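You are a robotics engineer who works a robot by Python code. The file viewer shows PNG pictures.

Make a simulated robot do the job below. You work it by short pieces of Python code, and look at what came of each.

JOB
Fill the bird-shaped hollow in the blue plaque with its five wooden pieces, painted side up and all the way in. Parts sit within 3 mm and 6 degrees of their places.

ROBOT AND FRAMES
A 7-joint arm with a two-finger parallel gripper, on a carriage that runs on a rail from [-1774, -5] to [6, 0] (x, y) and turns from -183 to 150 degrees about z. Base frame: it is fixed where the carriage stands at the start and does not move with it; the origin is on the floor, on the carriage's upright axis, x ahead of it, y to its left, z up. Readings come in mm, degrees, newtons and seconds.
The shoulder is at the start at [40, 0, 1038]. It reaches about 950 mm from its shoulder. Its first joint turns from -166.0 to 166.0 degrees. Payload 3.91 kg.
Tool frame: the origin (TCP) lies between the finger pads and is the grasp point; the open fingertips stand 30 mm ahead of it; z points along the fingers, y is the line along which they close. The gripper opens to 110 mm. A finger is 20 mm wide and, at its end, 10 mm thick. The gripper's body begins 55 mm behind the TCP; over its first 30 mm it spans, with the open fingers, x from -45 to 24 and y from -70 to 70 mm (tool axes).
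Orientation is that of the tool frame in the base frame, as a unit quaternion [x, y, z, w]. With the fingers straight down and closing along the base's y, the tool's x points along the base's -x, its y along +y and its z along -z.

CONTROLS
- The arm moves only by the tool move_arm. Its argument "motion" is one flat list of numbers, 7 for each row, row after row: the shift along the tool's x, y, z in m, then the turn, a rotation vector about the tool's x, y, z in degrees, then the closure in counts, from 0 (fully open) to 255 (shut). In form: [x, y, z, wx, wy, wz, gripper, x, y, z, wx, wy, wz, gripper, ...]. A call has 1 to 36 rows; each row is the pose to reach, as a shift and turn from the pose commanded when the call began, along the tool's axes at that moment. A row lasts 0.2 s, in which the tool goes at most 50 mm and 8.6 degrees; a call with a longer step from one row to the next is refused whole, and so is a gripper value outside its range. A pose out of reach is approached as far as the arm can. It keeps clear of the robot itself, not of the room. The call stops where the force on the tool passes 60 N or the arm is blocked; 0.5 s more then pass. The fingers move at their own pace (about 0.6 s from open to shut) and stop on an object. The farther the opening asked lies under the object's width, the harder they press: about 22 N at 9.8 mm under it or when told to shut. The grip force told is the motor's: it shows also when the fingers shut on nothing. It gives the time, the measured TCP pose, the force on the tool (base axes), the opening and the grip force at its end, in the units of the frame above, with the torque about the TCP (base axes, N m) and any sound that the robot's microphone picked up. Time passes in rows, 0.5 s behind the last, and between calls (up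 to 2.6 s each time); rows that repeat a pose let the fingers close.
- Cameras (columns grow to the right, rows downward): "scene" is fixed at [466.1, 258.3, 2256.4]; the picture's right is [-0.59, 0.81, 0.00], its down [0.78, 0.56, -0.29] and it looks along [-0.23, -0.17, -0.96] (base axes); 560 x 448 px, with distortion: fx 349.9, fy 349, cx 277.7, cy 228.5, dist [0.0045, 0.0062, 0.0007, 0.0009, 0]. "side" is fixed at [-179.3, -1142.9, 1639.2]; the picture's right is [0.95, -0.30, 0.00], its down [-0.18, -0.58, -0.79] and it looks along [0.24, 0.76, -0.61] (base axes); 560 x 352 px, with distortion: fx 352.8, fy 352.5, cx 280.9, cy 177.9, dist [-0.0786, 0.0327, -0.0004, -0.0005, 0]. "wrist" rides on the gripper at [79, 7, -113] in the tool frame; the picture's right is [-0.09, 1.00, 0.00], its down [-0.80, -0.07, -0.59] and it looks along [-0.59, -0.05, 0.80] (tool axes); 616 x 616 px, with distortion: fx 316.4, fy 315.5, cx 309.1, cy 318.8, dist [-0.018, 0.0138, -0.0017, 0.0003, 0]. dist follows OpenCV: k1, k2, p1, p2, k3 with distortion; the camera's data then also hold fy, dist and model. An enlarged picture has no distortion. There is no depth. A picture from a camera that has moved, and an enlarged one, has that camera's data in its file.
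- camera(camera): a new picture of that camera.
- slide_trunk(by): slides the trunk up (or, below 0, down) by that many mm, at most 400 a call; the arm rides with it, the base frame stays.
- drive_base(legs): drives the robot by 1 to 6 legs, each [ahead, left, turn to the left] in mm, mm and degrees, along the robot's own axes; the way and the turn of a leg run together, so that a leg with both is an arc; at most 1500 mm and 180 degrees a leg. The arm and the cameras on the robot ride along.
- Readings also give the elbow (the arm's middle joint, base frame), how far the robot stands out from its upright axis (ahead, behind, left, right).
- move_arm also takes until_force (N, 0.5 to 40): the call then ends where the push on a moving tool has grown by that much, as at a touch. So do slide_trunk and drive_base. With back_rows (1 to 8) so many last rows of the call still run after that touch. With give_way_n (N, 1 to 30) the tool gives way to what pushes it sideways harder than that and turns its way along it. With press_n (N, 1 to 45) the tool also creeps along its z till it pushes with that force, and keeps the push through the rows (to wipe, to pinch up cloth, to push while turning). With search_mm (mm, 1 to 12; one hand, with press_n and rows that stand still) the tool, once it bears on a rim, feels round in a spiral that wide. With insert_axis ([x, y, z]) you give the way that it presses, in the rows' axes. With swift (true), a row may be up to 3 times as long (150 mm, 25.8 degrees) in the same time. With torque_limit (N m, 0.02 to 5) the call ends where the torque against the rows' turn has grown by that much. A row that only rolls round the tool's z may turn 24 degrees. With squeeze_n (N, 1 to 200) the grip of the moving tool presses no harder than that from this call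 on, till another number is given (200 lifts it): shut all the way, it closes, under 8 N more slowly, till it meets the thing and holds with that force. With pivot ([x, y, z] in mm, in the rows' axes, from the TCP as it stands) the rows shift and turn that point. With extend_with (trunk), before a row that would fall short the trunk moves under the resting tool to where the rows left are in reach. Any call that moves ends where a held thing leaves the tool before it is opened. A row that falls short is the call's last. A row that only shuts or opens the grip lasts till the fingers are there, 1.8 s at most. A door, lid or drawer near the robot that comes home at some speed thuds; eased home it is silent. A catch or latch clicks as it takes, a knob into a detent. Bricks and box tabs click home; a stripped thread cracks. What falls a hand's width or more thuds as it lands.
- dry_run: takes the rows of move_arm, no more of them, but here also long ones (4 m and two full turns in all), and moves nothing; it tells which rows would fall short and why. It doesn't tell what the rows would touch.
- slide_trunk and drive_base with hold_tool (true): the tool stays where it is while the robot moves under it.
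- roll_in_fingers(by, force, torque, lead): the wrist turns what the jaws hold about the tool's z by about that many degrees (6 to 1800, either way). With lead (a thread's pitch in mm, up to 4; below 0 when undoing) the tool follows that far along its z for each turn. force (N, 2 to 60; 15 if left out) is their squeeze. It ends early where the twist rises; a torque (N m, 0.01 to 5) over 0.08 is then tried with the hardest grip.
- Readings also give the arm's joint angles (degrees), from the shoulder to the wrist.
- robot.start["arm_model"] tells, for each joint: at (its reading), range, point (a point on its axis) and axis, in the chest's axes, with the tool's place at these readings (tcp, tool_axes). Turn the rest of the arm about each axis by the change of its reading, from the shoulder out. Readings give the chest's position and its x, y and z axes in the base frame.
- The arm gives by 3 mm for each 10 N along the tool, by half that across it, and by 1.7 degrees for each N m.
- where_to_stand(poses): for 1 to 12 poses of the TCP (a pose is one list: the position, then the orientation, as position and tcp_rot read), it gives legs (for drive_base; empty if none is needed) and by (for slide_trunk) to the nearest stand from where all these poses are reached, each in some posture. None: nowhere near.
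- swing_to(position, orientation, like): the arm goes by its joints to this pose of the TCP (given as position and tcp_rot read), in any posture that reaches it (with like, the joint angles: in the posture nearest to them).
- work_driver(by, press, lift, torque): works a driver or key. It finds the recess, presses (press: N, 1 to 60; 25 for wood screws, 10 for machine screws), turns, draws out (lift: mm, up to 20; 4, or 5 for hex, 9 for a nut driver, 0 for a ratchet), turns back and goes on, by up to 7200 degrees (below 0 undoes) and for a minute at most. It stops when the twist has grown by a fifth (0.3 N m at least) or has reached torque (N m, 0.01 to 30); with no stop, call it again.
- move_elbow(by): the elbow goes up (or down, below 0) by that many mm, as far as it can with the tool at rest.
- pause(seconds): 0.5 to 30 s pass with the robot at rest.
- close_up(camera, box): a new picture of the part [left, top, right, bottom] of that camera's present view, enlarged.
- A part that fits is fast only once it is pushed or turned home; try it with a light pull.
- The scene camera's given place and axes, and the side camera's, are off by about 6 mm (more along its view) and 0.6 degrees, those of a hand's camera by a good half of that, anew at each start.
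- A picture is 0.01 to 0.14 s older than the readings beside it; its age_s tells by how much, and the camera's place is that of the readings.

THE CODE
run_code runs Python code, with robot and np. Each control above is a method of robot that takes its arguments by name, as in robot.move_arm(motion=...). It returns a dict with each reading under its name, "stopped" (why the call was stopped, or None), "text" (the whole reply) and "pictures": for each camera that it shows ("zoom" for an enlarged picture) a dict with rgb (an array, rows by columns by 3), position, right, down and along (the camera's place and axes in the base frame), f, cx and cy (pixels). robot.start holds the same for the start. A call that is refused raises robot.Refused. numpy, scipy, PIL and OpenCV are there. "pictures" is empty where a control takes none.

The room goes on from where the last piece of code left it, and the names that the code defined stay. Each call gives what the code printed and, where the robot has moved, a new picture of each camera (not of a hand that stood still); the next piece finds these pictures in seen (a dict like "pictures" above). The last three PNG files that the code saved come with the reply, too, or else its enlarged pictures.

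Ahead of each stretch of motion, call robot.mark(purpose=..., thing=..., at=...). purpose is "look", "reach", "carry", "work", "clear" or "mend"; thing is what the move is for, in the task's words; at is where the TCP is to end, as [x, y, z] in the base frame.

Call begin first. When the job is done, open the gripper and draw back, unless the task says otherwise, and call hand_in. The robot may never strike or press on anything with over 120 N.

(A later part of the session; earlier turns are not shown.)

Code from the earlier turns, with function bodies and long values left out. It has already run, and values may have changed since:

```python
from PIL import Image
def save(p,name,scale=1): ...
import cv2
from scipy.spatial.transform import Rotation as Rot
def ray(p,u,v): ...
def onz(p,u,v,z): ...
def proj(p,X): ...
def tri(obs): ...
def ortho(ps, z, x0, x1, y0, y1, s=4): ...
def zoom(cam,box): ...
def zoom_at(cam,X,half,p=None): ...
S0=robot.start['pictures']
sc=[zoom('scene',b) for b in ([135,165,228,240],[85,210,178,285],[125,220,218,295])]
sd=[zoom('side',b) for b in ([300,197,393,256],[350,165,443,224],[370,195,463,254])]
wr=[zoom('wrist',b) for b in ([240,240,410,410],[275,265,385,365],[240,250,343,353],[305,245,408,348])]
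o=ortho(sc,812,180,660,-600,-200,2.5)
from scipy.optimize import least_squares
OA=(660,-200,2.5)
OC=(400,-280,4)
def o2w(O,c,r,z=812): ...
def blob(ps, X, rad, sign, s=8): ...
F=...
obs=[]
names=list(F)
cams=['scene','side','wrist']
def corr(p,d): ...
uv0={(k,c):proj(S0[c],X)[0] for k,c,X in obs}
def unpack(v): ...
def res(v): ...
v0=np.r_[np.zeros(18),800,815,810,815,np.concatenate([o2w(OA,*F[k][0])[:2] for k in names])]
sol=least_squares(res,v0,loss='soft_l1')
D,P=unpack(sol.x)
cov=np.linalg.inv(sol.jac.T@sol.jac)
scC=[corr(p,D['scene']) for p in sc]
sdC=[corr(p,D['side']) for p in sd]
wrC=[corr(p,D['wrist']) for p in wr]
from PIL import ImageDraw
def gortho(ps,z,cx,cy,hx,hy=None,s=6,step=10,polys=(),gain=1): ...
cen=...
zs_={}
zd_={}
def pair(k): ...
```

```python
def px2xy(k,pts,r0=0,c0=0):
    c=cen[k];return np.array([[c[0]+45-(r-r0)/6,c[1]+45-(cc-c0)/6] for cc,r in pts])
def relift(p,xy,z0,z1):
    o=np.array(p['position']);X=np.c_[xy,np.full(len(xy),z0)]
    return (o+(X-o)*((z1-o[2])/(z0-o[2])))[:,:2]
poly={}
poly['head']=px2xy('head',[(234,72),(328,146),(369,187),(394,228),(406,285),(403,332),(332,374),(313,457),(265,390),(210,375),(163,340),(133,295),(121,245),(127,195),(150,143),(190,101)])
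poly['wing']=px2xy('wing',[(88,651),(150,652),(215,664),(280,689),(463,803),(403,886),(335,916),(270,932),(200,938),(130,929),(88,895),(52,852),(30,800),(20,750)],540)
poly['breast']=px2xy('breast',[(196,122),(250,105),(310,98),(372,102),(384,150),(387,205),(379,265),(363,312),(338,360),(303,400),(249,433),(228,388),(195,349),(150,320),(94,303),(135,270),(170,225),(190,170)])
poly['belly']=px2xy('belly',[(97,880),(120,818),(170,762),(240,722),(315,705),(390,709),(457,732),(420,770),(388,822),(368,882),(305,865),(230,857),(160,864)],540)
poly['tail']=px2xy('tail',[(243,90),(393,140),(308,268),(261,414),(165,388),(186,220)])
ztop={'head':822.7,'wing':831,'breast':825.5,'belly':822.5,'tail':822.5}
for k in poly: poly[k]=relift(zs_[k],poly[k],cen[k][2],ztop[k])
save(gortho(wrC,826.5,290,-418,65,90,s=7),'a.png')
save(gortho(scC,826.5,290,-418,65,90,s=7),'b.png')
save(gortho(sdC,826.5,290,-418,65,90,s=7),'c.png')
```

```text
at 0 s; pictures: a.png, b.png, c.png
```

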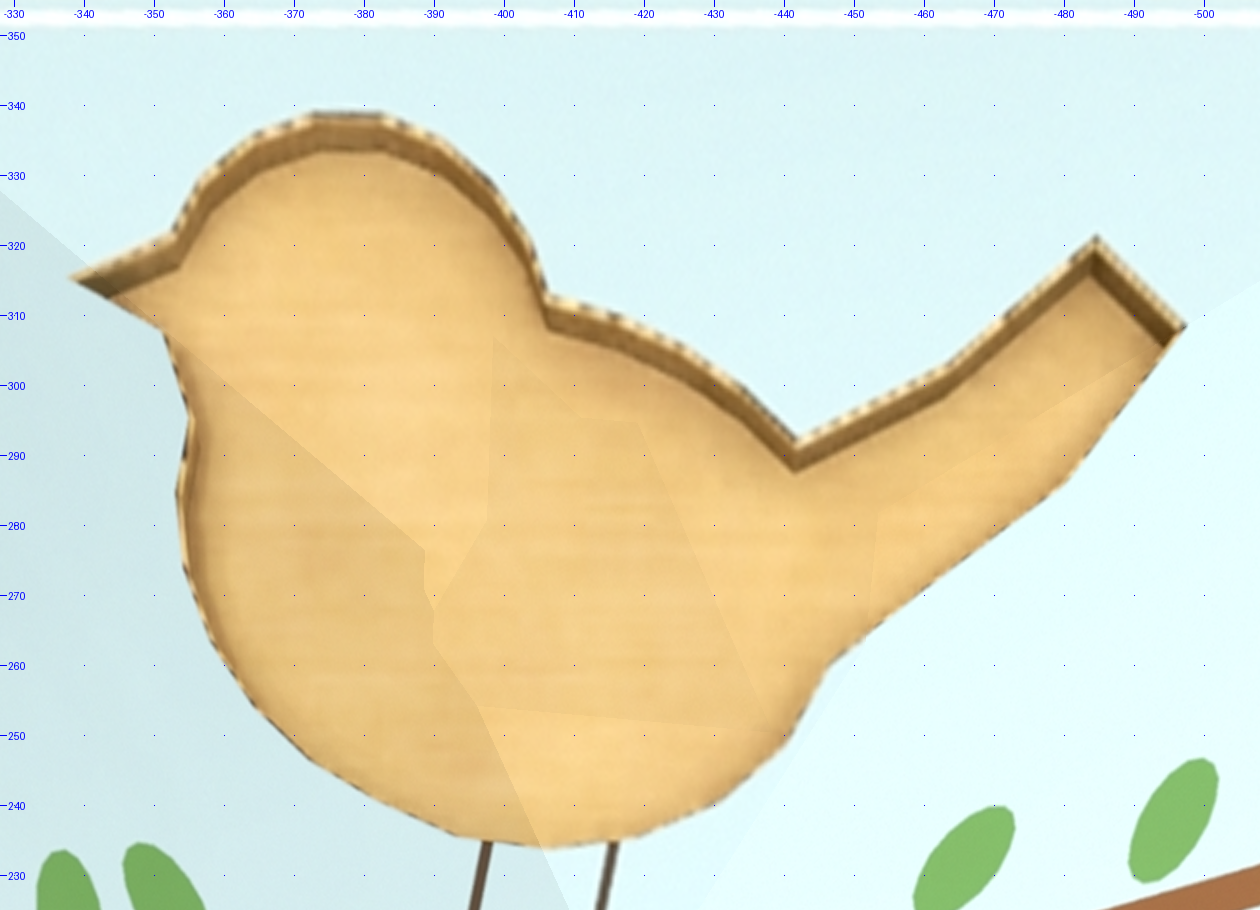

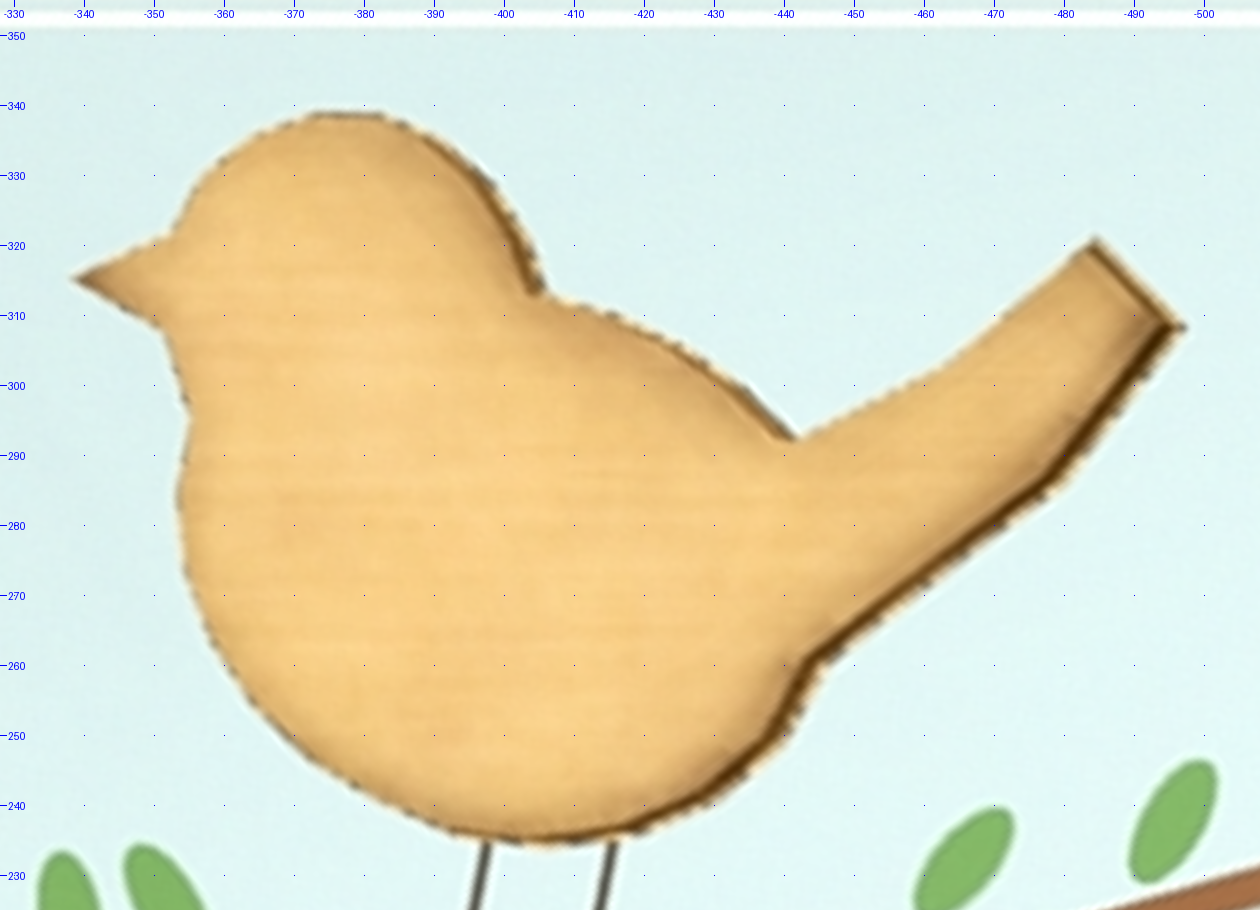

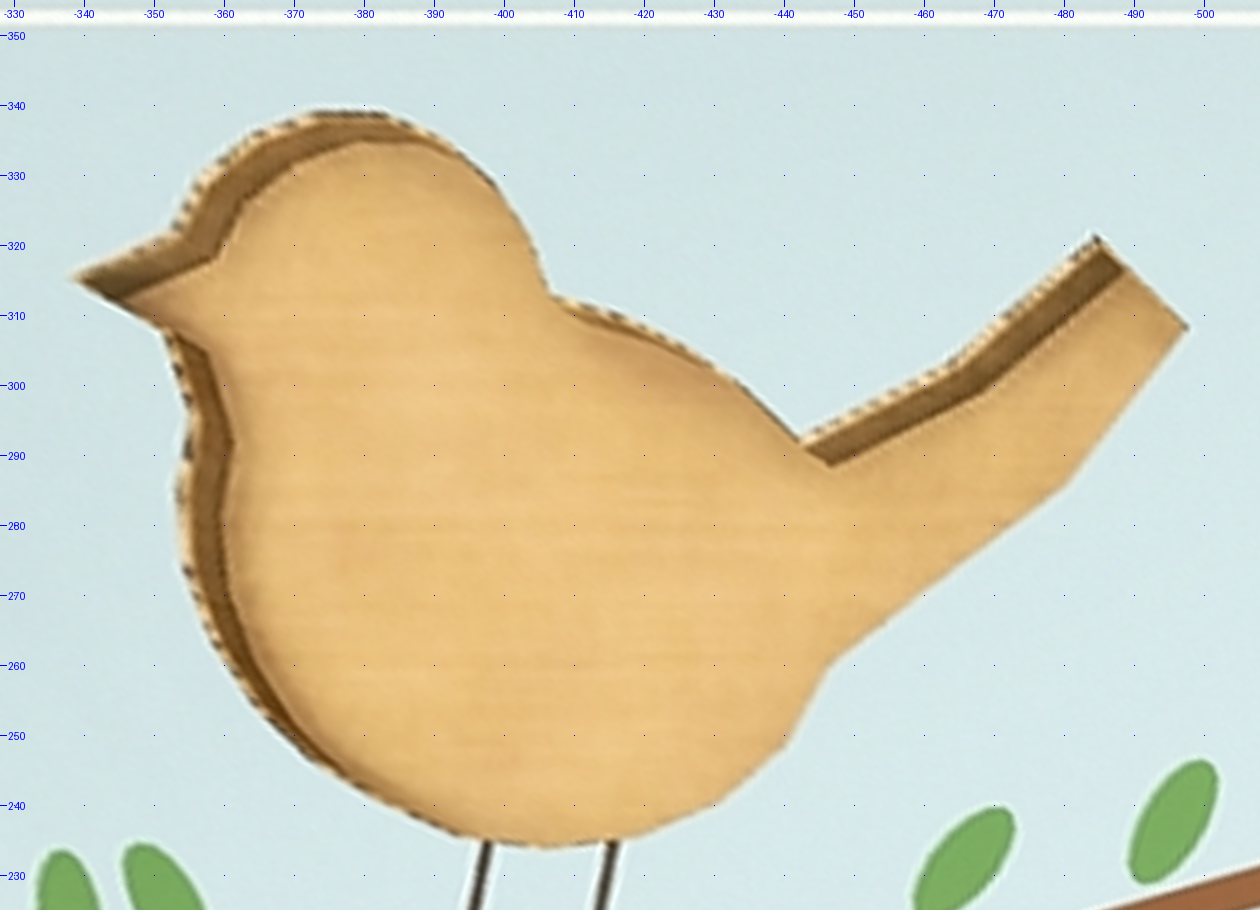

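```python
hp=[(66,277),(171,231),(198,175),(250,133),(313,111),(383,112),(447,137),(497,181),(532,236),(550,292),(620,312),(687,343),(747,387),(799,436),(945,363),(1097,233),(1188,326),(1067,485),(830,666),(790,743),(724,801),(641,836),(547,850),(456,837),(378,802),(307,761),(250,706),(208,640),(182,567),(175,492),(187,418),(161,331)]
hol=np.array([[355-r/7,-328-c/7] for c,r in hp])
def area(p): return 0.5*np.sum(p[:,0]*np.roll(p[:,1],-1)-p[:,1]*np.roll(p[:,0],-1))
def centroid(p):
    cr=p[:,0]*np.roll(p[:,1],-1)-p[:,1]*np.roll(p[:,0],-1)
    return ((p+np.roll(p,-1,0))*cr[:,None]).sum(0)/(3*cr.sum())
print(area(hol),{k:area(p) for k,p in poly.items()},sum(abs(area(p)) for p in poly.values()))
def R2(a): a=np.radians(a);return np.array([[np.cos(a),-np.sin(a)],[np.sin(a),np.cos(a)]])
def dens(p,d=1.5):
    o=[]
    for a,b in zip(p,np.roll(p,-1,0)):
        n=max(1,int(np.ceil(np.linalg.norm(b-a)/d))); o+=[a+(b-a)*t/n for t in range(n)]
    return np.array(o)
def sdist(p,q):
    # signed distance of points q to polygon p, + outside
    a=p[None];b=np.roll(p,-1,0)[None];q_=q[:,None]
    e=b-a;t=np.clip(((q_-a)*e).sum(2)/(e*e).sum(2),0,1)
    d=np.linalg.norm(q_-a-t[...,None]*e,axis=2).min(1)
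    c=((a[...,1]>q_[...,1])!=(b[...,1]>q_[...,1]))&(q_[...,0]<a[...,0]+(q_[...,1]-a[...,1])*e[...,0]/np.where(e[...,1]==0,1e-9,e[...,1]))
    return np.where(c.sum(1)%2==1,-d,d)
c0={k:centroid(p) for k,p in poly.items()}
loc={k:poly[k]-c0[k] for k in poly}
def place(k,T): return loc[k]@R2(T[2]).T+np.array(T[:2])
def two(k,i,j,A,B):
    a,b=loc[k][i],loc[k][j];A=np.array(A,float);B=np.array(B,float)
    th=np.degrees(np.arctan2(*(B-A)[::-1])-np.arctan2(*(b-a)[::-1])); th=(th+180)%360-180
    t=(A+B)/2-R2(th)@((a+b)/2); return np.array([*t,th])
T={'head':two('head',7,0,(315,-341),(313,-404)),'tail':two('tail',3,4,(318,-484),(308,-495)),
   'breast':two('breast',10,3,(294,-356),(243,-380)),'belly':two('belly',6,0,(241,-383),(260,-444)),'wing':two('wing',4,13,(272,-456),(296,-390))}
cols={'head':(80,80,80),'wing':(120,40,0),'breast':(255,60,0),'belly':(0,150,0),'tail':(200,0,200)}
def show(T,name='a.png',ps=None): save(gortho(ps or scC,826.5,290,-418,65,90,s=7,polys=[(hol,(0,0,255))]+[(place(k,T[k]),cols[k]) for k in T]),name)
show(T)
```

```text
-8806.306122448957 {'head': np.float64(-1821.2975473327679), 'wing': np.float64(-2418.2041313636437), 'breast': np.float64(-1611.7368571925763), 'belly': np.float64(-1091.5972222222772), 'tail': np.float64(-1094.277777777781)} 8037.113535889046
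at 0 s; pictures: a.png
```

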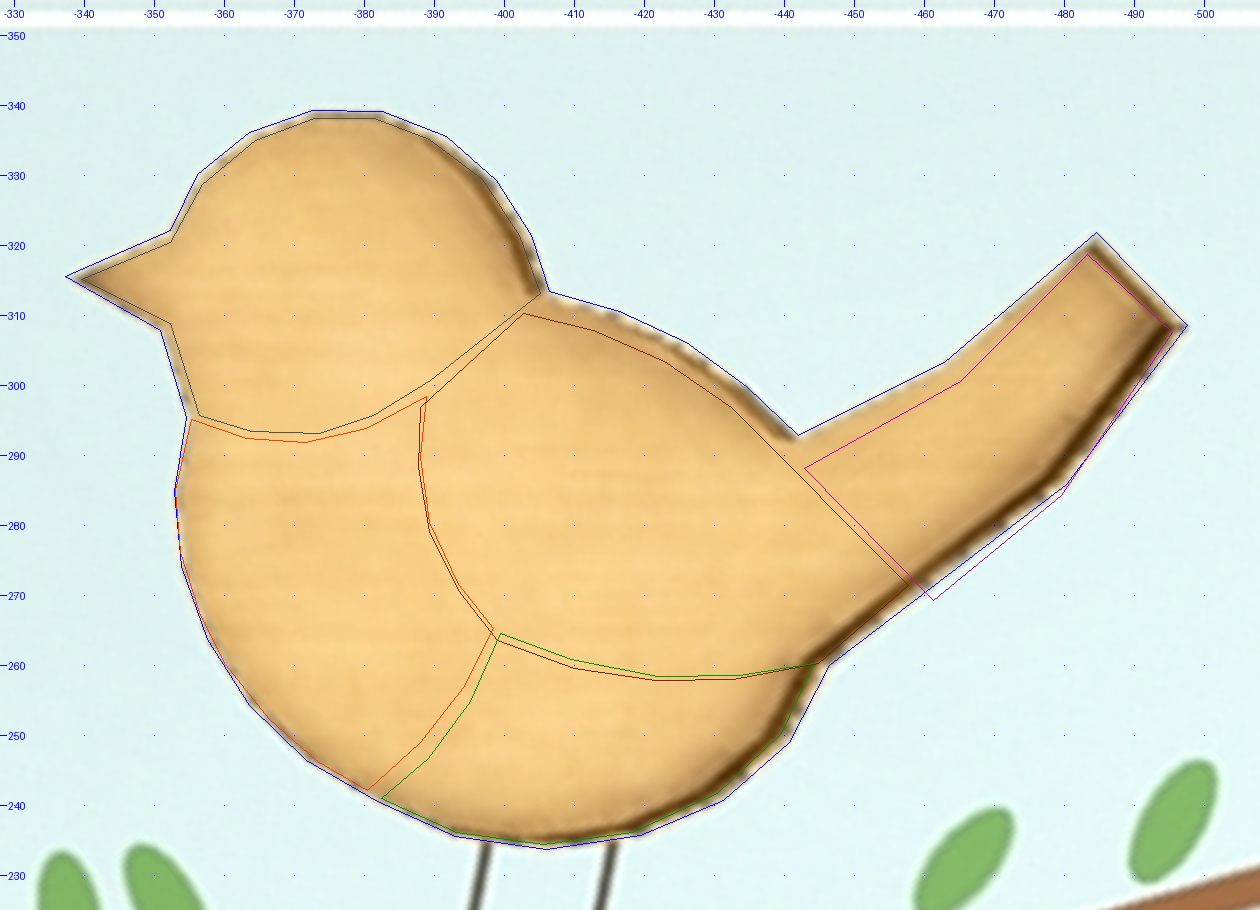

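```python
ks=list(loc)
def solve_layout(T,hol,verbose=True):
    dn={k:dens(loc[k],2) for k in ks}
    def pl(k,t,pts): return pts@R2(t[2]).T+t[:2]
    for it in range(3):
        sel=[]
        for k in ks:
            q=pl(k,T[k],dn[k]); ds={'hol':-sdist(hol,q)}
            for j in ks:
                if j!=k: ds[j]=sdist(place(j,T[j]),q)
            nm=list(ds);A=np.abs(np.array([ds[n] for n in nm]));b=A.argmin(0)
            srt=np.sort(A,0)
            for i,n in enumerate(nm):
                m=(b==i)&(srt[1]>3)
                if m.any(): sel.append((k,n,m))
        def rs(v):
            TT={k:v[3*i:3*i+3] for i,k in enumerate(ks)};r=[]
            for k,n,m in sel:
                q=pl(k,TT[k],dn[k][m])
                r+=list(-sdist(hol,q)-v[15]) if n=='hol' else list((sdist(place(n,TT[n]),q)-v[16])*.7)
            return np.array(r)
        s=least_squares(rs,np.r_[np.concatenate([T[k] for k in ks]),1,1])
        T={k:s.x[3*i:3*i+3] for i,k in enumerate(ks)}
    if verbose: print('gaps',s.x[15:],'rms',np.sqrt(np.mean(s.fun**2)))
    return T
T=solve_layout(T,hol);print(T,c0);show(T)
za=corr(zoom('side',[410,60,503,118]),D['side']);zb=corr(zoom('side',[380,150,473,208]),D['side'])
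save(np.vstack([za['rgb'],zb['rgb']]),'b.png')
print(onz(scC[3],388,376,808.5),onz(scC[3],0,80,808.5),onz(scC[3],558,160,808.5))
```

```text
gaps [1.35 0.87] rms 0.16852692923910823
{'head': array([ 315.46, -375.21, -103.85]), 'wing': array([ 282.73, -420.17,  -15.22]), 'breast': array([ 271.34, -376.06, -133.94]), 'belly': array([ 248.68, -412.59,  173.44]), 'tail': array([ 295.3 , -470.35,  150.01])} {'head': array([ 445.12, -395.38]), 'wing': array([ 459.67, -492.96]), 'breast': array([ 476.67, -248.86]), 'belly': array([ 567.93, -541.88]), 'tail': array([ 626.41, -348.15])}
[ 654.37 -213.72  808.5 ] [ 659.07 -577.02  808.5 ] [ 471.51 -215.63  808.5 ]
at 0 s; pictures: a.png, b.png
```

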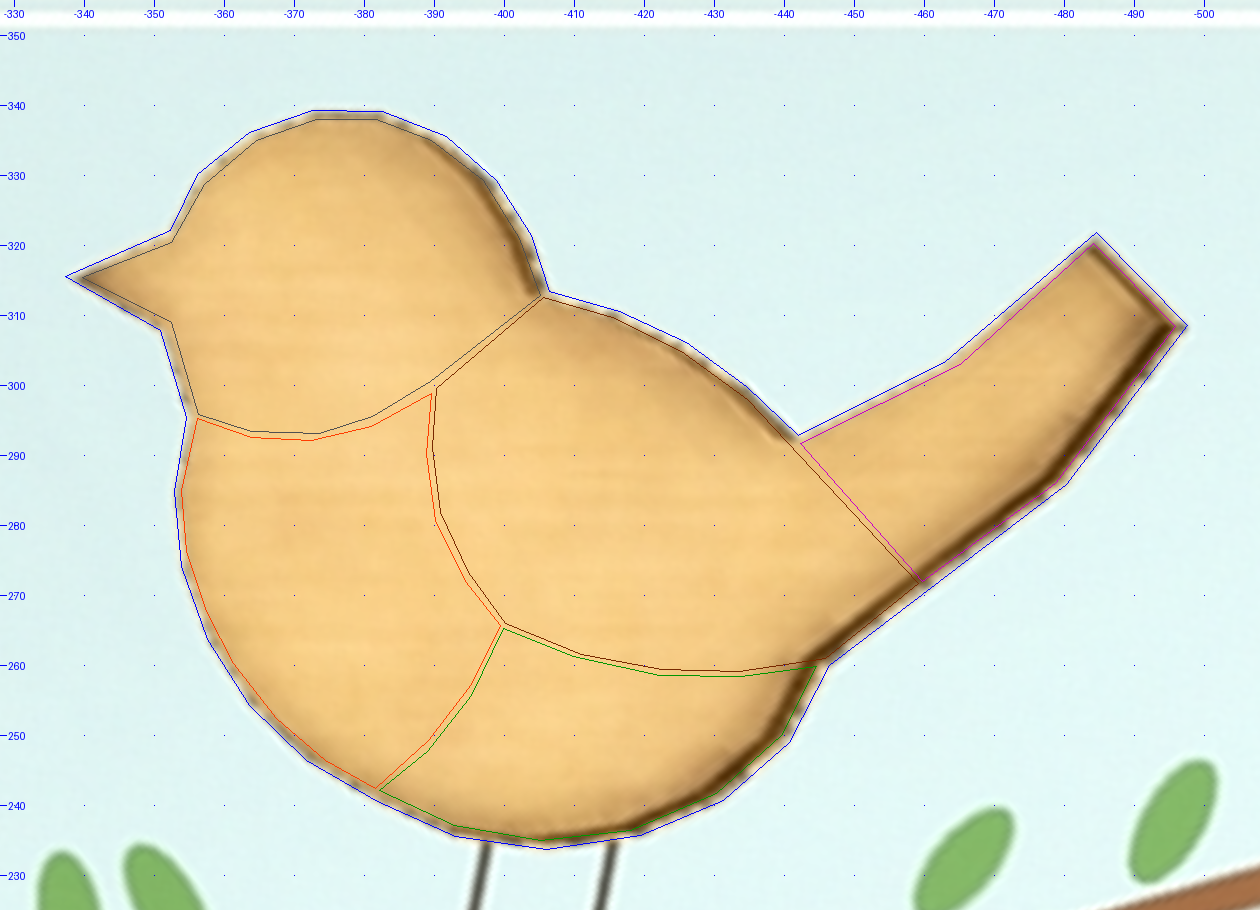

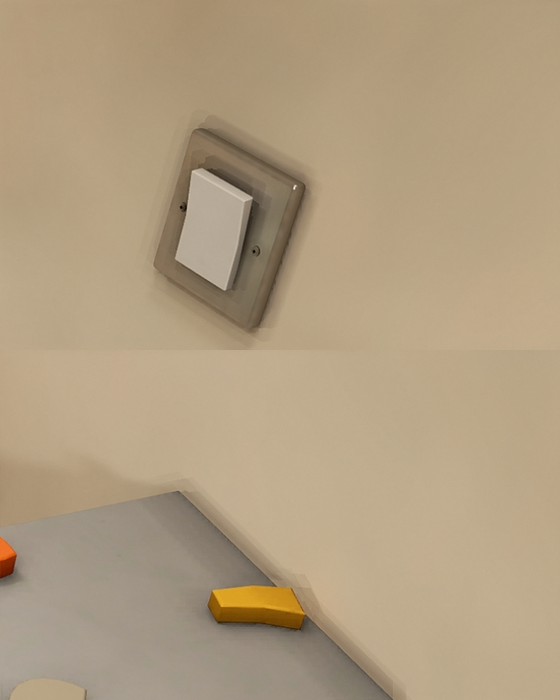

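```python
print('switch',tri([(scC[4],258,288),(za,182,206)]))
print('switch rocker',tri([(scC[4],176,207),(za,244,200)]))
zh=corr(zoom('side',[225,95,360,190]),D['side']); zh2=corr(zoom('scene',[150,70,243,150]),D['scene'])
def draw(p,segs,scale=2):
    im=Image.fromarray(p['rgb']).resize((p['rgb'].shape[1]*scale,p['rgb'].shape[0]*scale),Image.LANCZOS);d=ImageDraw.Draw(im)
    for sg in segs:
        col=(255,0,0)
        if isinstance(sg,tuple): sg,col=sg
        uv=(proj(p,sg)+.5)*scale-.5; d.line([tuple(a) for a in uv],fill=col)
    return np.array(im)
tcp=np.array(robot.start['position']);Rt=Rot.from_quat(robot.start['tcp_rot']).as_matrix()
def rect(x0,x1,y0,y1,z): return np.array([[x0,y0,z],[x1,y0,z],[x1,y1,z],[x0,y1,z],[x0,y0,z]],float)
tl=[rect(-10,10,55,65,30),rect(-10,10,-55,-65,30),rect(-45,24,-70,70,-55),rect(-45,24,-70,70,-85),rect(-50,50,-50,50,-135),rect(-50,50,-50,50,-205)]
segs=[r@Rt.T+tcp for r in tl]
save(draw(zh,segs),'a.png');save(draw(zh2,segs),'b.png')
f1=zoom('wrist',[130,255,240,365]);f2=zoom('wrist',[400,235,510,345])
save(np.hstack([draw(f1,segs[:2],1),draw(f2,segs[:2],1)]),'c.png')
```

```text
switch (array([ 654.69, -266.09, 1170.01]), [0.0, 0.0])
switch rocker (array([ 645.13, -317.7 , 1196.01]), [0.9, 0.9])
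at 0 s; pictures: a.png, b.png, c.png
```

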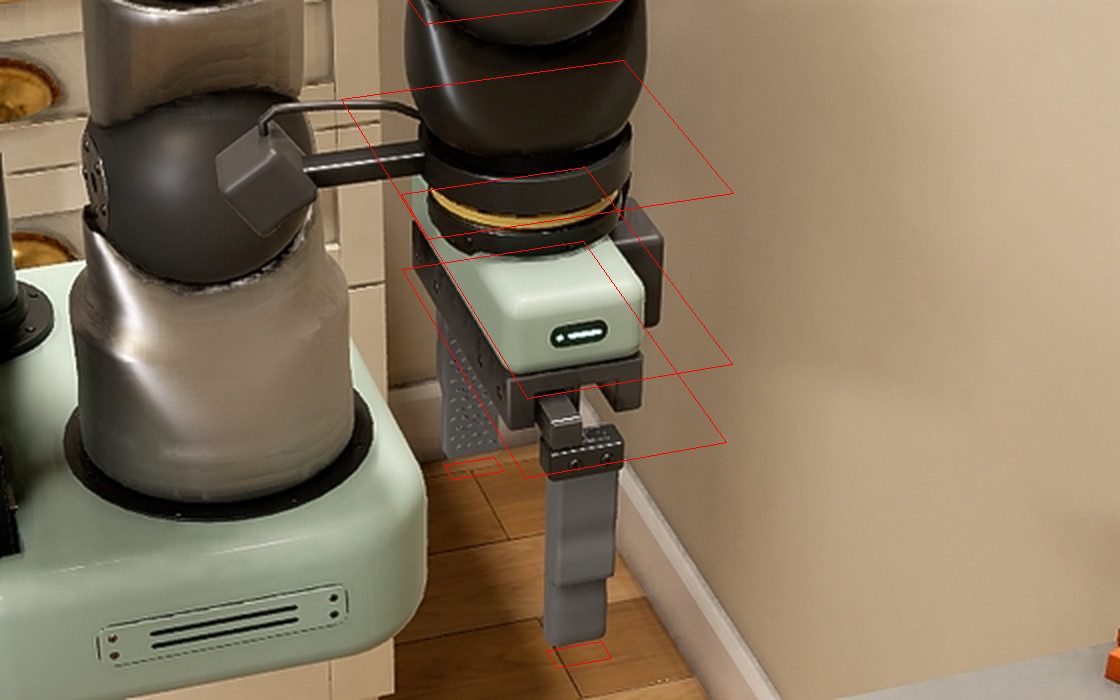

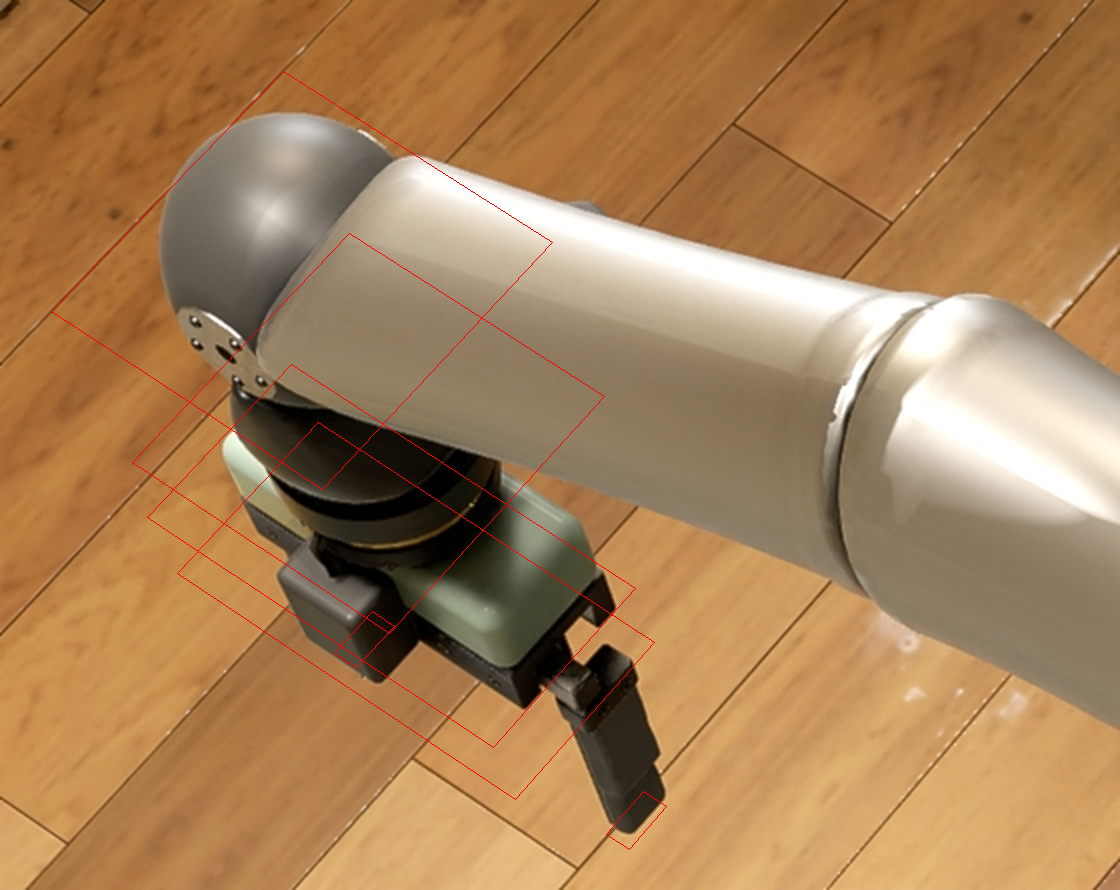

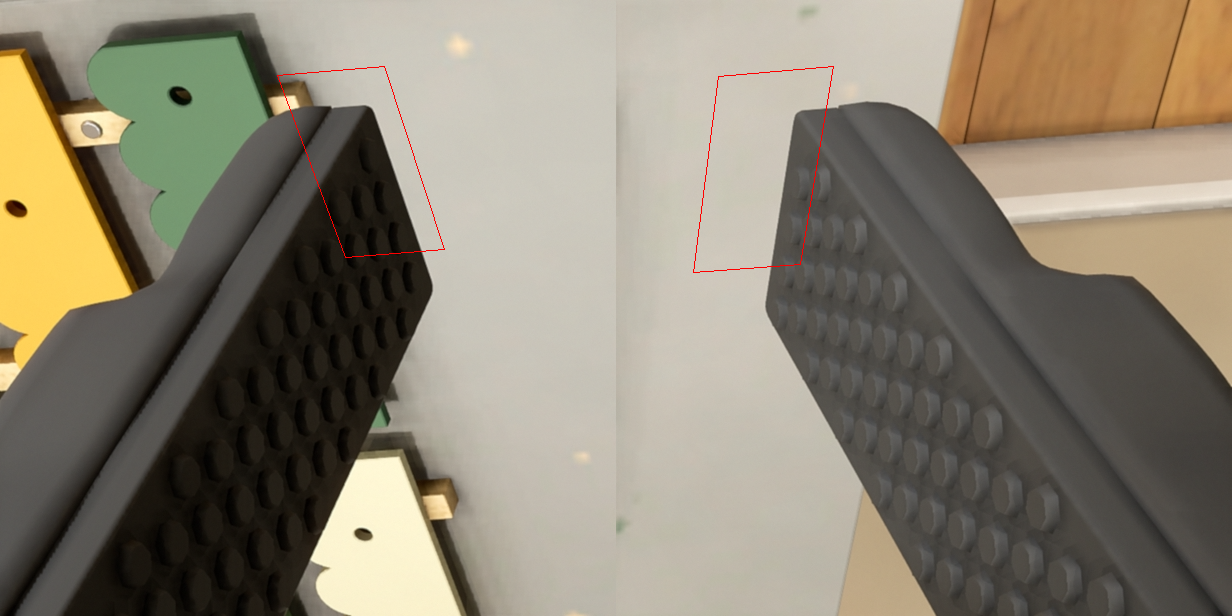

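```python
def padw(k,phi,t,half=9.5):
    p=dens(loc[k]@R2(T[k][2]).T,0.25)   # placed frame, about centroid
    n=np.array([np.cos(np.radians(phi)),np.sin(np.radians(phi))]);e=np.array([-n[1],n[0]])
    a=p@n;s=p@e-t;m=np.abs(s)<=half
    hi,lo=a[m].max(),a[m].min()
    sh=s[m&(a>hi-.2)];sl=s[m&(a<lo+.2)]
    return hi-lo,(hi+lo)/2*n+t*e,(sh.min(),sh.max()),(sl.min(),sl.max())
for k,phis,ts in(('head',range(0,46,5),(0,-3)),('breast',range(95,126,5),(0,-3,3)),('belly',range(-20,11,5),(0,-4)),('wing',range(-40,0,5),(0,-4)),('tail',range(40,61,4),(-12,-15,12))):
    print(k)
    for t in ts:
        for ph in phis:
            w,c,a,b=padw(k,ph,t); print('  t',t,'phi',ph,round(w,2),c+T[k][:2],np.round(a,1),np.round(b,1))
```

```text
head
  t 0 phi 0 44.9 [ 315.44 -375.21] [-6.8  2.4] [1.1 7.3]
  t 0 phi 5 44.77 [ 315.59 -375.2 ] [-1.9  0.7] [2.8 5. ]
  t 0 phi 10 44.29 [ 315.74 -375.16] [-2.9 -1. ] [4.  6.2]
  t 0 phi 15 43.48 [ 315.88 -375.1 ] [-4.6 -1.7] [2.9 7.8]
  t 0 phi 20 42.71 [ 315.85 -375.07] [-6.3  3.7] [0.2 5.7]
  t 0 phi 25 42.73 [ 316.01 -374.95] [-0.9  2. ] [1.2 4.4]
  t 0 phi 30 42.42 [ 316.14 -374.82] [-1.6  0.3] [-4.9  5.5]
  t 0 phi 35 42.44 [ 315.99 -374.84] [-3.3 -0.1] [-6.9 -0.2]
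  t 0 phi 40 42.7 [ 315.68 -375.02] [-4.7  5.8] [-9.3 -3.8]
  t 0 phi 45 44.06 [ 315.46 -375.21] [1.5 3.9] [-9.4 -7.9]
  t -3 phi 0 44.9 [ 315.44 -378.21] [-3.8  5.4] [4.1 9.3]
  t -3 phi 5 44.77 [ 315.85 -378.19] [1.1 3.7] [5.8 8. ]
  t -3 phi 10 44.29 [ 316.26 -378.12] [0.1 2. ] [7.  9.2]
  t -3 phi 15 43.44 [ 316.68 -377.99] [-1.6  1.3] [5.  9.3]
  t -3 phi 20 42.71 [ 316.88 -377.89] [-3.3  6.7] [3.2 8.7]
  t -3 phi 25 42.73 [ 317.28 -377.67] [2.1 5. ] [4.2 7.4]
  t -3 phi 30 42.42 [ 317.64 -377.41] [1.4 3.3] [-1.9  8.5]
  t -3 phi 35 42.44 [ 317.71 -377.3 ] [-0.3  2.9] [-3.9  2.8]
  t -3 phi 40 42.81 [ 317.57 -377.36] [-1.7  8.8] [-9.3 -3.8]
  t -3 phi 45 44.42 [ 317.45 -377.47] [4.5 6.9] [-9.4 -7.9]
breast
  t 0 phi 95 43.81 [ 271.44 -377.12] [-9.3 -5.9] [7.5 8. ]
  t 0 phi 100 42.16 [ 271.5  -376.94] [-9.4 -7.2] [9.1 9.3]
  t 0 phi 105 39.62 [ 271.47 -376.52] [-9.4 -6.2] [8.9 9.4]
  t 0 phi 110 37.41 [ 271.36 -376.11] [-9.3 -1.3] [8.8 9.3]
  t 0 phi 115 37.25 [ 271.46 -376.31] [-6.1  0.5] [-9.3 -8.9]
  t 0 phi 120 38.58 [ 271.85 -376.93] [-1.8  3.5] [-9.3 -8.8]
  t 0 phi 125 40.92 [ 272.52 -377.73] [-0.8  3.9] [-9.4 -9.2]
  t -3 phi 95 42.86 [ 274.38 -376.38] [-9.5 -2.9] [9.1 9.3]
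  t -3 phi 100 40.51 [ 274.31 -375.6 ] [-7.6 -4.2] [9.1 9.3]
  t -3 phi 105 38.38 [ 274.19 -375.1 ] [-8.1 -3.9] [9.  9.5]
  t -3 phi 110 36.98 [ 274.11 -374.88] [-7.5  1.7] [-9.4 -8.7]
  t -3 phi 115 38.39 [ 274.42 -375.56] [-3.1  3.5] [-9.3 -9.1]
  t -3 phi 120 40.59 [ 274.95 -376.3 ] [1.2 6.5] [-9.3 -9.1]
  t -3 phi 125 43.43 [ 275.69 -377.04] [2.2 6.9] [-9.4 -9.2]
  t 3 phi 95 43.75 [ 268.45 -377.41] [-9.3 -8.6] [4.5 5. ]
  t 3 phi 100 42.1 [ 268.59 -377.72] [-9.5 -8.2] [6.5 6.9]
  t 3 phi 105 40.43 [ 268.72 -377.86] [-9.5 -6.3] [8.2 8.8]
  t 3 phi 110 38.44 [ 268.72 -377.62] [-9.4 -4.3] [8.8 9.3]
  t 3 phi 115 36.57 [ 268.6  -377.27] [-9.1 -2.5] [-9.5  9.3]
  t 3 phi 120 37.47 [ 268.97 -377.95] [-4.8  0.5] [-9.5 -9. ]
  t 3 phi 125 38.88 [ 269.47 -378.62] [-3.8  0.9] [-9.4 -9.1]
belly
  t 0 phi -20 30.49 [ 247.21 -412.05] [-9.3 -8.9] [8.4 9.3]
  t 0 phi -15 28.3 [ 247.1  -412.16] [-9.3 -8.6] [7.3 9.3]
  t 0 phi -10 27.7 [ 247.63 -412.4 ] [8.3 9.3] [4.3 9.4]
  t 0 phi -5 28.31 [ 248.42 -412.56] [8.8 9.3] [5.  8.5]
  t 0 phi 0 29.04 [ 249.37 -412.59] [9.  9.4] [5.5 8.2]
  t 0 phi 5 29.78 [ 250.42 -412.43] [9.2 9.4] [-0.9  9.1]
  t 0 phi 10 31.51 [ 251.19 -412.14] [9.2 9.4] [-4.  -0.3]
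  t -4 phi -20 31.17 [ 246.83 -416.17] [-9.3 -8.9] [8.5 9.5]
  t -4 phi -15 28.97 [ 246.74 -416.21] [-9.4 -8.7] [7.4 9.4]
  t -4 phi -10 27.02 [ 246.63 -416.29] [-9.3  9.4] [8.3 9.5]
  t -4 phi -5 26.96 [ 247.55 -416.5 ] [8.8 9.3] [8.3 9.3]
  t -4 phi 0 27.18 [ 248.65 -416.59] [8.8 9.3] [7.6 9.3]
  t -4 phi 5 27.73 [ 249.8 -416.5] [9.2 9.4] [0.1 9.5]
  t -4 phi 10 29.05 [ 250.67 -416.3 ] [9.2 9.4] [0.  3.7]
wing
  t 0 phi -40 46.76 [ 280.95 -418.67] [-3.   1.5] [4.  5.2]
  t 0 phi -35 46.32 [ 281.04 -418.99] [-0.6  9.5] [6.  7.1]
  t 0 phi -30 46.29 [ 281.51 -419.47] [4.7 8.9] [7.4 9.1]
  t 0 phi -25 45.89 [ 282.12 -419.89] [4.  9.4] [4.8 9.5]
  t 0 phi -20 46.36 [ 282.75 -420.18] [7.4 9.4] [0.3 5.6]
  t 0 phi -15 47.3 [ 283.39 -420.35] [8.5 9.5] [1.  4.7]
  t 0 phi -10 48.29 [ 284.19 -420.43] [8.7 9.4] [-7.7  5.7]
  t 0 phi -5 49.92 [ 284.54 -420.33] [8.4 9.3] [-7.4 -2.5]
  t -4 phi -40 46.76 [ 278.37 -421.74] [1.  5.5] [8.  9.2]
  t -4 phi -35 45.99 [ 278.83 -422.32] [0.7 9.3] [8.8 9.5]
  t -4 phi -30 45.73 [ 279.66 -423.02] [7.7 9.4] [8.  9.4]
  t -4 phi -25 45.67 [ 280.49 -423.54] [7.8 9.5] [4.7 9.3]
  t -4 phi -20 45.97 [ 281.2  -423.87] [7.5 9.5] [4.3 9.4]
  t -4 phi -15 46.53 [ 281.98 -424.11] [8.4 9.4] [5.  8.7]
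  t -4 phi -10 47.2 [ 282.96 -424.28] [8.7 9.4] [-3.7  9.5]
  t -4 phi -5 48.84 [ 283.65 -424.27] [8.9 9.3] [-3.4  1.5]
tail
  t -12 phi 40 22.11 [ 302.09 -480.32] [-9.4 -4.2] [8.6 9.3]
  t -12 phi 44 21.26 [ 302.43 -480.15] [3.1 9.3] [8.2 9.5]
  t -12 phi 48 21.19 [ 303.03 -479.7 ] [7.7 9.5] [7.1 9.3]
  t -12 phi 52 21.28 [ 303.61 -479.21] [8.6 9.3] [-3.5  9.5]
  t -12 phi 56 22.66 [ 303.91 -479.05] [9.2 9.4] [-9.4 -5.9]
  t -12 phi 60 24.45 [ 304.15 -479.02] [9.2 9.4] [-9.3 -7.9]
  t -15 phi 40 21.55 [ 304.32 -482.37] [-9.3 -4.1] [8.7 9.4]
  t -15 phi 44 20.66 [ 304.66 -482.16] [3.2 9.4] [8.  9.3]
  t -15 phi 48 20.6 [ 305.24 -481.73] [7.5 9.3] [7.1 9.3]
  t -15 phi 52 20.66 [ 305.81 -481.27] [8.4 9.4] [-3.5  9.5]
  t -15 phi 56 21.8 [ 306.06 -481.22] [8.6 9.3] [-9.4 -5.9]
  t -15 phi 60 23.3 [ 306.29 -481.32] [8.8 9.3] [-9.1 -7.6]
  t 12 phi 40 27.08 [ 288.33 -460.54] [8.7 9.4] [-9.5 -6.5]
  t 12 phi 44 28.74 [ 288.33 -460.4 ] [8.9 9.3] [-9.4 -7.9]
  t 12 phi 48 30.63 [ 288.3 -460.2] [8.8 9.3] [-9.5 -8.7]
  t 12 phi 52 32.17 [ 288.09 -460.1 ] [8.  8.2] [-9.3 -8.8]
  t 12 phi 56 33.51 [ 287.77 -460.05] [6.6 6.8] [-9.4 -8.5]
  t 12 phi 60 34.65 [ 287.42 -460.01] [5.1 5.3] [-9.3 -8.1]
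at 0 s; pictures: none, as the robot has not moved
```

```python
from scipy.spatial.transform import Slerp
Rdown=Rot.from_quat([0,1,0,0])
def ori(psi,lean=0):
    # lean>0: hand tilts toward its camera side
    return Rot.from_euler('z',psi,degrees=True)*Rot.from_euler('y',-lean,degrees=True)*Rdown
print(ori(0,15).as_matrix())
last=robot.start
cmd={'p':np.array([67.2,-424.4,1123.6]),'psi':0.,'lean':0.,'g':0}
def g_of(gap): return float(np.clip(255*(1-gap/110),0,255))
def rows_from(poses,base=None):
    b=base or cmd;Rb=ori(b['psi'],b['lean']);out=[]
    for p,psi,lean,g in poses:
        out+=list(Rb.inv().apply(np.array(p)-b['p'])/1000)+list(np.degrees((Rb.inv()*ori(psi,lean)).as_rotvec()))+[g]
    return [float(x) for x in out]
G={'head':(31,-1,-90),'breast':(114,2,-270),'belly':(-9,-3,90),'tail':(50,-14,-270),'wing':(-24,4,-90)}
plan={}
for k,(ph,t,off) in G.items():
    w,c,a,b=padw(k,ph,t)
    rot=T[k][2] if k!='tail' else T[k][2]-360
    gl=R2(-T[k][2])@c
    plan[k]=dict(w=w,gl=gl,place=c+T[k][:2],pick=c0[k]+gl,psi1=ph+off,psi0=ph+off-rot,lean=18 if k=='tail' else 0)
    print(k,plan[k],np.round(a,1),np.round(b,1))
def tcp_from_tip(tip,psi,lean,L=30): return np.array(tip)-ori(psi,lean).apply([0,0,L])
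def chain(seq):
    poses=[];cur=(cmd['p'],cmd['psi'],cmd['lean'])
    for p,psi,lean in seq:
        n=max(1,int(np.ceil(abs(psi-cur[1])/60)))
        for i in range(1,n+1): poses.append((cur[0]+(np.array(p)-cur[0])*i/n,cur[1]+(psi-cur[1])*i/n,cur[2]+(lean-cur[2])*i/n,0))
        cur=(np.array(p),psi,lean)
    return poses
def pk(k,w): 
    q=plan[k];psi=q['psi0'] if w=='pick' else q['psi1']
    return (tcp_from_tip([*q[w],816 if w=='pick' else 828],psi,q['lean']),psi,q['lean'])
for seq in([pk('head','pick'),pk('head','place'),pk('breast','pick'),pk('breast','place'),pk('belly','pick'),pk('belly','place')],[pk('tail','pick'),pk('tail','place'),pk('wing','pick'),pk('wing','place')]):
    ps=chain(seq);print([round(p[1]) for p in ps])
    r=robot.dry_run(motion=rows_from(ps));print(r['text'])
```

```text
[[-0.97  0.    0.26]
 [ 0.    1.    0.  ]
 [-0.26  0.   -0.97]]
head {'w': np.float64(42.31844258688106), 'gl': array([0.13, 1.29]), 'place': array([ 316.68, -375.64]), 'pick': array([ 445.25, -394.09]), 'psi1': -59, 'psi0': np.float64(44.853911673372735), 'lean': 0} [-1.   1.2] [-4.8  6.8]
breast {'w': np.float64(36.668408412060494), 'gl': array([ 1.82, -0.83]), 'place': array([ 269.48, -376.8 ]), 'pick': array([ 478.49, -249.68]), 'psi1': -156, 'psi0': np.float64(-22.062843570184413), 'lean': 0} [-8.  -2.7] [-9.5  9.3]
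belly {'w': np.float64(27.14683423867916), 'gl': array([1.35, 2.95]), 'place': array([ 247.  , -415.36]), 'pick': array([ 569.28, -538.93]), 'psi1': 81, 'psi0': np.float64(-92.44077095263083), 'lean': 0} [8.7 9.4] [7.3 9.5]
tail {'w': np.float64(20.816956995347873), 'gl': array([-13.45,   4.32]), 'place': array([ 304.79, -480.82]), 'pick': array([ 612.95, -343.83]), 'psi1': -220, 'psi0': np.float64(-10.007307289532974), 'lean': 18} [8.2 9.4] [5.5 9.3]
wing {'w': np.float64(46.05206026293325), 'gl': array([0.15, 4.02]), 'place': array([ 283.93, -416.33]), 'pick': array([ 459.82, -488.94]), 'psi1': -114, 'psi0': np.float64(-98.7766469144904), 'lean': 0} [2.8 9.4] [-0.5  7.6]
[45, -7, -59, -22, -67, -111, -156, -124, -92, -35, 23, 81]
would fall short: row 9 (row 9: the arm is stretched; short by 10.0 mm and 2.0 degrees; another posture of the arm reaches the last pose; with extend_with the robot looks for a place from which the rows are in reach)
[-10, -63, -115, -168, -220, -180, -139, -99, -114]
every row is in reach
at 0 s; pictures: scene, wrist, side
```

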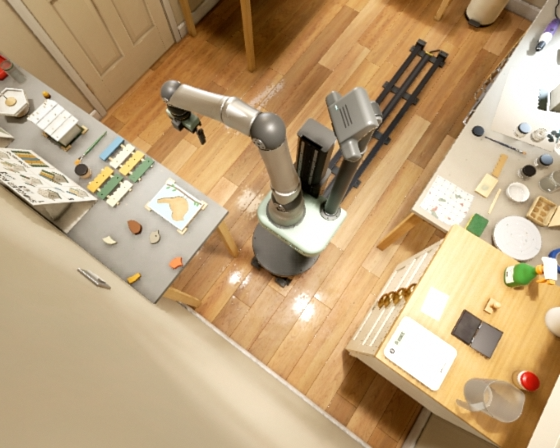

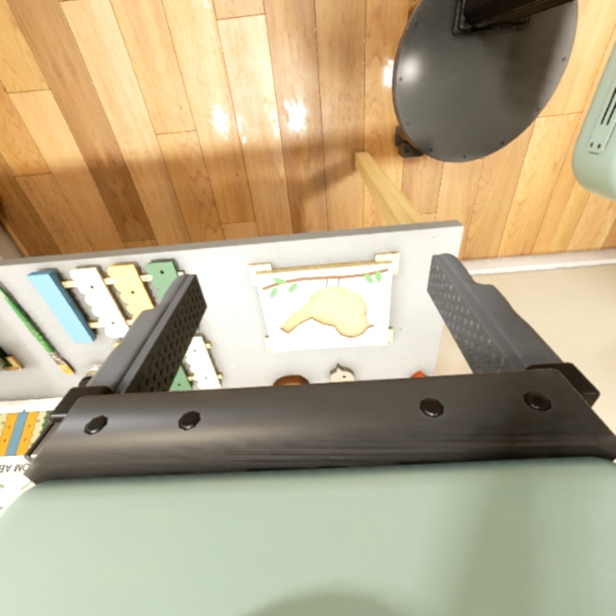

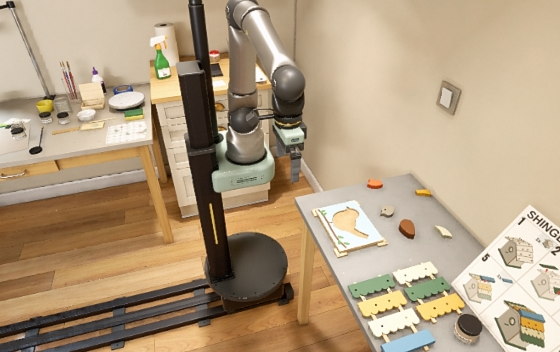

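```python
from scipy.interpolate import CubicSpline, PchipInterpolator
hist=[]
def path(wps,vmax=42,wmax=8.0,nmin=3,g=None,gfrac=(0,1)):
    # wps: list of (p,psi,lean); smooth eased path from cmd through them
    Q=np.array([[*cmd['p'],cmd['psi'],cmd['lean']]]+[[*p,psi,lean] for p,psi,lean in wps],float)
    seg=[max(np.linalg.norm(b[:3]-a[:3])/vmax,np.linalg.norm(b[3:]-a[3:])/wmax,1e-3) for a,b in zip(Q,Q[1:])]
    s=np.r_[0,np.cumsum(seg)]
    f=PchipInterpolator(s,Q) if len(Q)>2 else (lambda t:Q[0]+np.outer(t/s[-1],Q[1]-Q[0]))
    tt=np.linspace(0,s[-1],400);q=f(tt)
    dl=np.maximum(np.linalg.norm(np.diff(q[:,:3],axis=0),axis=1)/vmax,np.linalg.norm(np.diff(q[:,3:],axis=0),axis=1)/wmax)
    L=np.r_[0,np.cumsum(dl)]
    n=nmin
    while True:
        w=np.minimum(1,np.minimum((np.arange(n)+1)/2.2,(n-np.arange(n))/2.6))
        if L[-1]/w.sum()<=1: break
        n+=1
    q=f(np.interp(np.cumsum(w)/w.sum()*L[-1],L+np.arange(400)*1e-12,tt));q[-1]=Q[-1]
    g0=cmd['g'];g1=g0 if g is None else g
    fr=np.clip(((np.arange(n)+1)/n-gfrac[0])/(gfrac[1]-gfrac[0]),0,1)
    return [(x[:3],x[3],x[4],g0+(g1-g0)*a) for x,a in zip(q,fr)]
def state(r):
    R=Rot.from_quat(r['tcp_rot']);M=R.as_matrix()
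    psi=np.degrees(np.arctan2(M[1,1],M[0,1]))-90
    psi+=360*np.round((cmd['psi']-psi)/360)
    e=np.degrees((R*ori(cmd['psi'],cmd['lean']).inv()).as_rotvec())
    return np.array(r['position']),psi,e
def run(poses,**kw):
    global last
    r=robot.move_arm(motion=rows_from(poses),**kw);last=r
    p,psi,lean,g=poses[-1];cmd.update(p=np.array(p,float),psi=float(psi),lean=float(lean),g=g)
    P_,ps_,e=state(r)
    print('rows',len(poses),'t',r['clock'],'stopped',r['stopped'],'| pos',P_,'err',P_-cmd['p'],'roterr',e,'F',r['contact_force'],'Tq',r['ft_torque'],'gap',r['finger_gap'],r['finger_force'],'q',r['joint angles'])
    if r['stopped']: print(r['text'])
    hist.append((dict(cmd),{k:v for k,v in r.items() if k!='pictures'}))
    return r
views=[]
def tile_view(name,targets,half=52):
    p=robot.camera(camera='wrist')['pictures']['wrist'];zs=[]
    for X in targets:
        u,v=proj(p,X)[0]
        if 0<u<616 and 0<v<400: zs.append(zoom_at('wrist',X,half,p))
    V=dict(name=name,full=p,z=zs,r={k:v for k,v in last.items() if k!='pictures'},cmd=dict(cmd));views.append(V);return V
views.append(dict(name='start',full=S0['wrist'],z=wr,r={k:v for k,v in robot.start.items() if k!='pictures'},cmd=dict(cmd)))
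robot.mark(purpose='reach',thing='head piece',at=[445,-394,846])
r=run(path([((225,-410,985),16,0)],g=g_of(80)))
print(r['text'])
p=r['pictures']['wrist'];print({k:v for k,v in p.items() if k!='rgb'})
```

```text
rows 7 t 1.9 stopped None | pos [ 225.1 -412.   985.5] err [ 0.1 -2.   0.5] roterr [0.08 0.24 0.1 ] F [1.0, 0.0, 1.8] Tq [0.04, 0.0, 0.0] gap 80.0 0.1 q [71.8, 17.5, 7.3, 111.9, -3.2, 51.1, -79.0]
clock: 1.9
position: [225.1, -412.0, 985.5]
tcp_rot: [-0.14, 0.99, 0.001, -0.002]
contact_force: [1.0, 0.0, 1.8]
ft_torque: [0.04, 0.0, 0.0]
finger_gap: 80.0
finger_force: 0.1
joint angles: [71.8, 17.5, 7.3, 111.9, -3.2, 51.1, -79.0]
elbow: [89.2, -140.6, 1387.2]
joints allow a turn about the tool's z of: [310.0, -140.0]
trunk travel left (down, up): [-483.0, 107.0]
robot x, y, heading: [1.1, 0.6, 0.0]
stands out: [281.0, 1985.0, 232.0, 472.0]
chest position: [-0.3, -0.8, 1038.1]
chest axes: [[1.0, 0.0, 0.0], [0.0, 1.0, 0.0001], [0.0, -0.0001, 1.0]]
Traceback (most recent call last):
  File "code12", line 48, in <module>
    p=r['pictures']['wrist'];print({k:v for k,v in p.items() if k!='rgb'})
      ~~~~~~~~~~~~~^^^^^^^^^
KeyError: 'wrist'
at 2 s; pictures: scene, wrist, side
```

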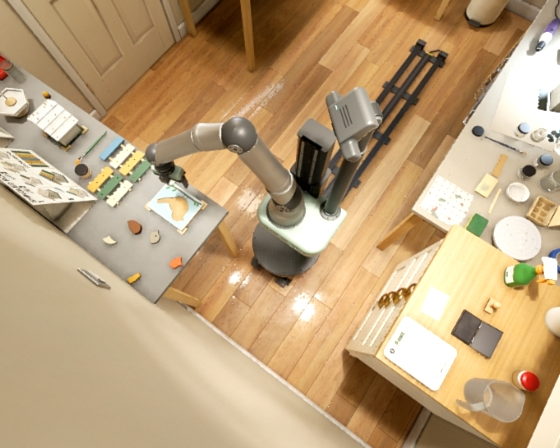

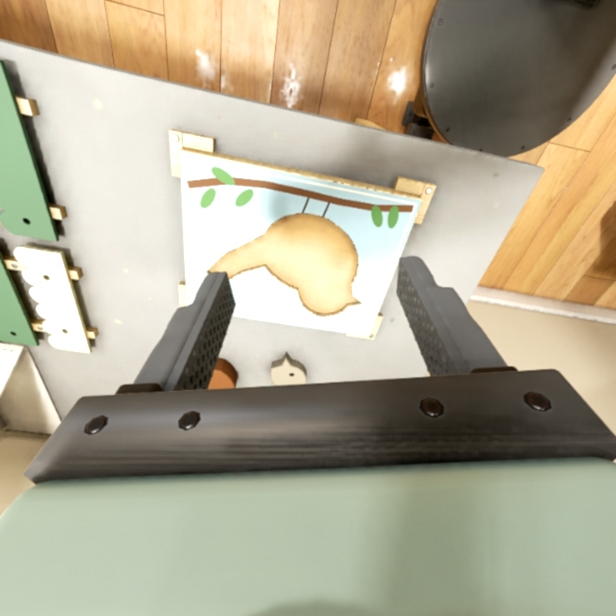

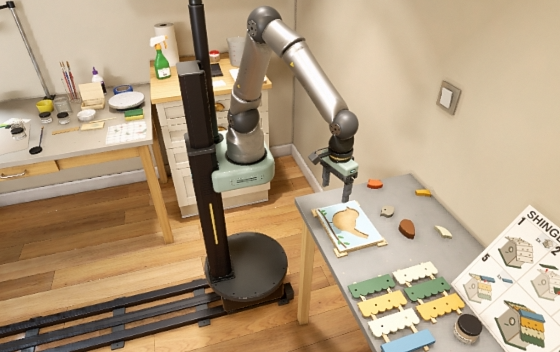

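```python
def fk(q,chest):
    m=robot.start['arm_model'];p=np.array(m['tcp'],float);R=Rot.from_matrix(np.array(m['tool_axes']).T)
    for i in range(6,-1,-1):
        a=np.array(m['axis'][i]);Ri=Rot.from_rotvec(a/np.linalg.norm(a)*np.radians(q[i]-m['at'][i]))
        p=Ri.apply(p-m['point'][i])+m['point'][i];R=Ri*R
    return p+chest,R
def grid_view(name,boxes=None,half=52):
    p=robot.camera(camera='wrist')['pictures']['wrist']
    zs=[zoom('wrist',b) for b in boxes]
    V=dict(name=name,full=p,z=zs,r={k:v for k,v in last.items() if k!='pictures'},cmd=dict(cmd));views.append(V);return V
def tiles(u0,v0,u1,v1,sz=130,ov=16):
    nu=max(1,int(np.ceil((u1-u0-ov)/(sz-ov))));nv=max(1,int(np.ceil((v1-v0-ov)/(sz-ov))))
    return [[u,v,u+sz,v+sz] for u in np.linspace(u0,u1-sz,nu) for v in np.linspace(v0,v1-sz,nv)]
V=grid_view('mid',tiles(90,110,490,395))
def camR(p): return np.array([p['right'],p['down'],p['along']]).T
for W in views:
    p=W['full'];r=W['r'];Rt=Rot.from_quat(r['tcp_rot'])
    print(W['name'],p['position'],Rt.inv().apply(p['position']-np.array(r['position'])));print(Rt.inv().as_matrix()@camR(p)*100)
    pf,Rf=fk(r['joint angles'],np.array([0,0,1038.]));print('fk',pf,Rf.inv().apply(p['position']-pf))
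print(robot.camera(camera='wrist')['text'])
save(gortho([corr(p,D['wrist']) for p in V['z']],826.5,290,-418,100,125,s=5,polys=[hol]+[P[k][None,:2]+np.array([[1,0],[0,1],[-1,0],[0,-1]]) for k in P]),'a.png')
```

```text
start [ -11.9 -416.8 1237.7] [  79.13    7.3  -114.44]
[[ -8.92 -79.92 -59.45]
 [ 99.6   -7.28  -5.17]
 [ -0.19 -59.67  80.24]]
fk [  66.84 -424.71 1123.85] [  78.8     7.89 -113.8 ]
mid [ 148.3 -427.1 1099.8] [  78.4     7.08 -113.99]
[[ -8.74 -80.28 -58.99]
 [ 99.62  -7.02  -5.19]
 [  0.02 -59.21  80.59]]
fk [ 225.58 -411.14  985.73] [  79.34    6.74 -113.57]
taken
at 2 s; pictures: a.png
```

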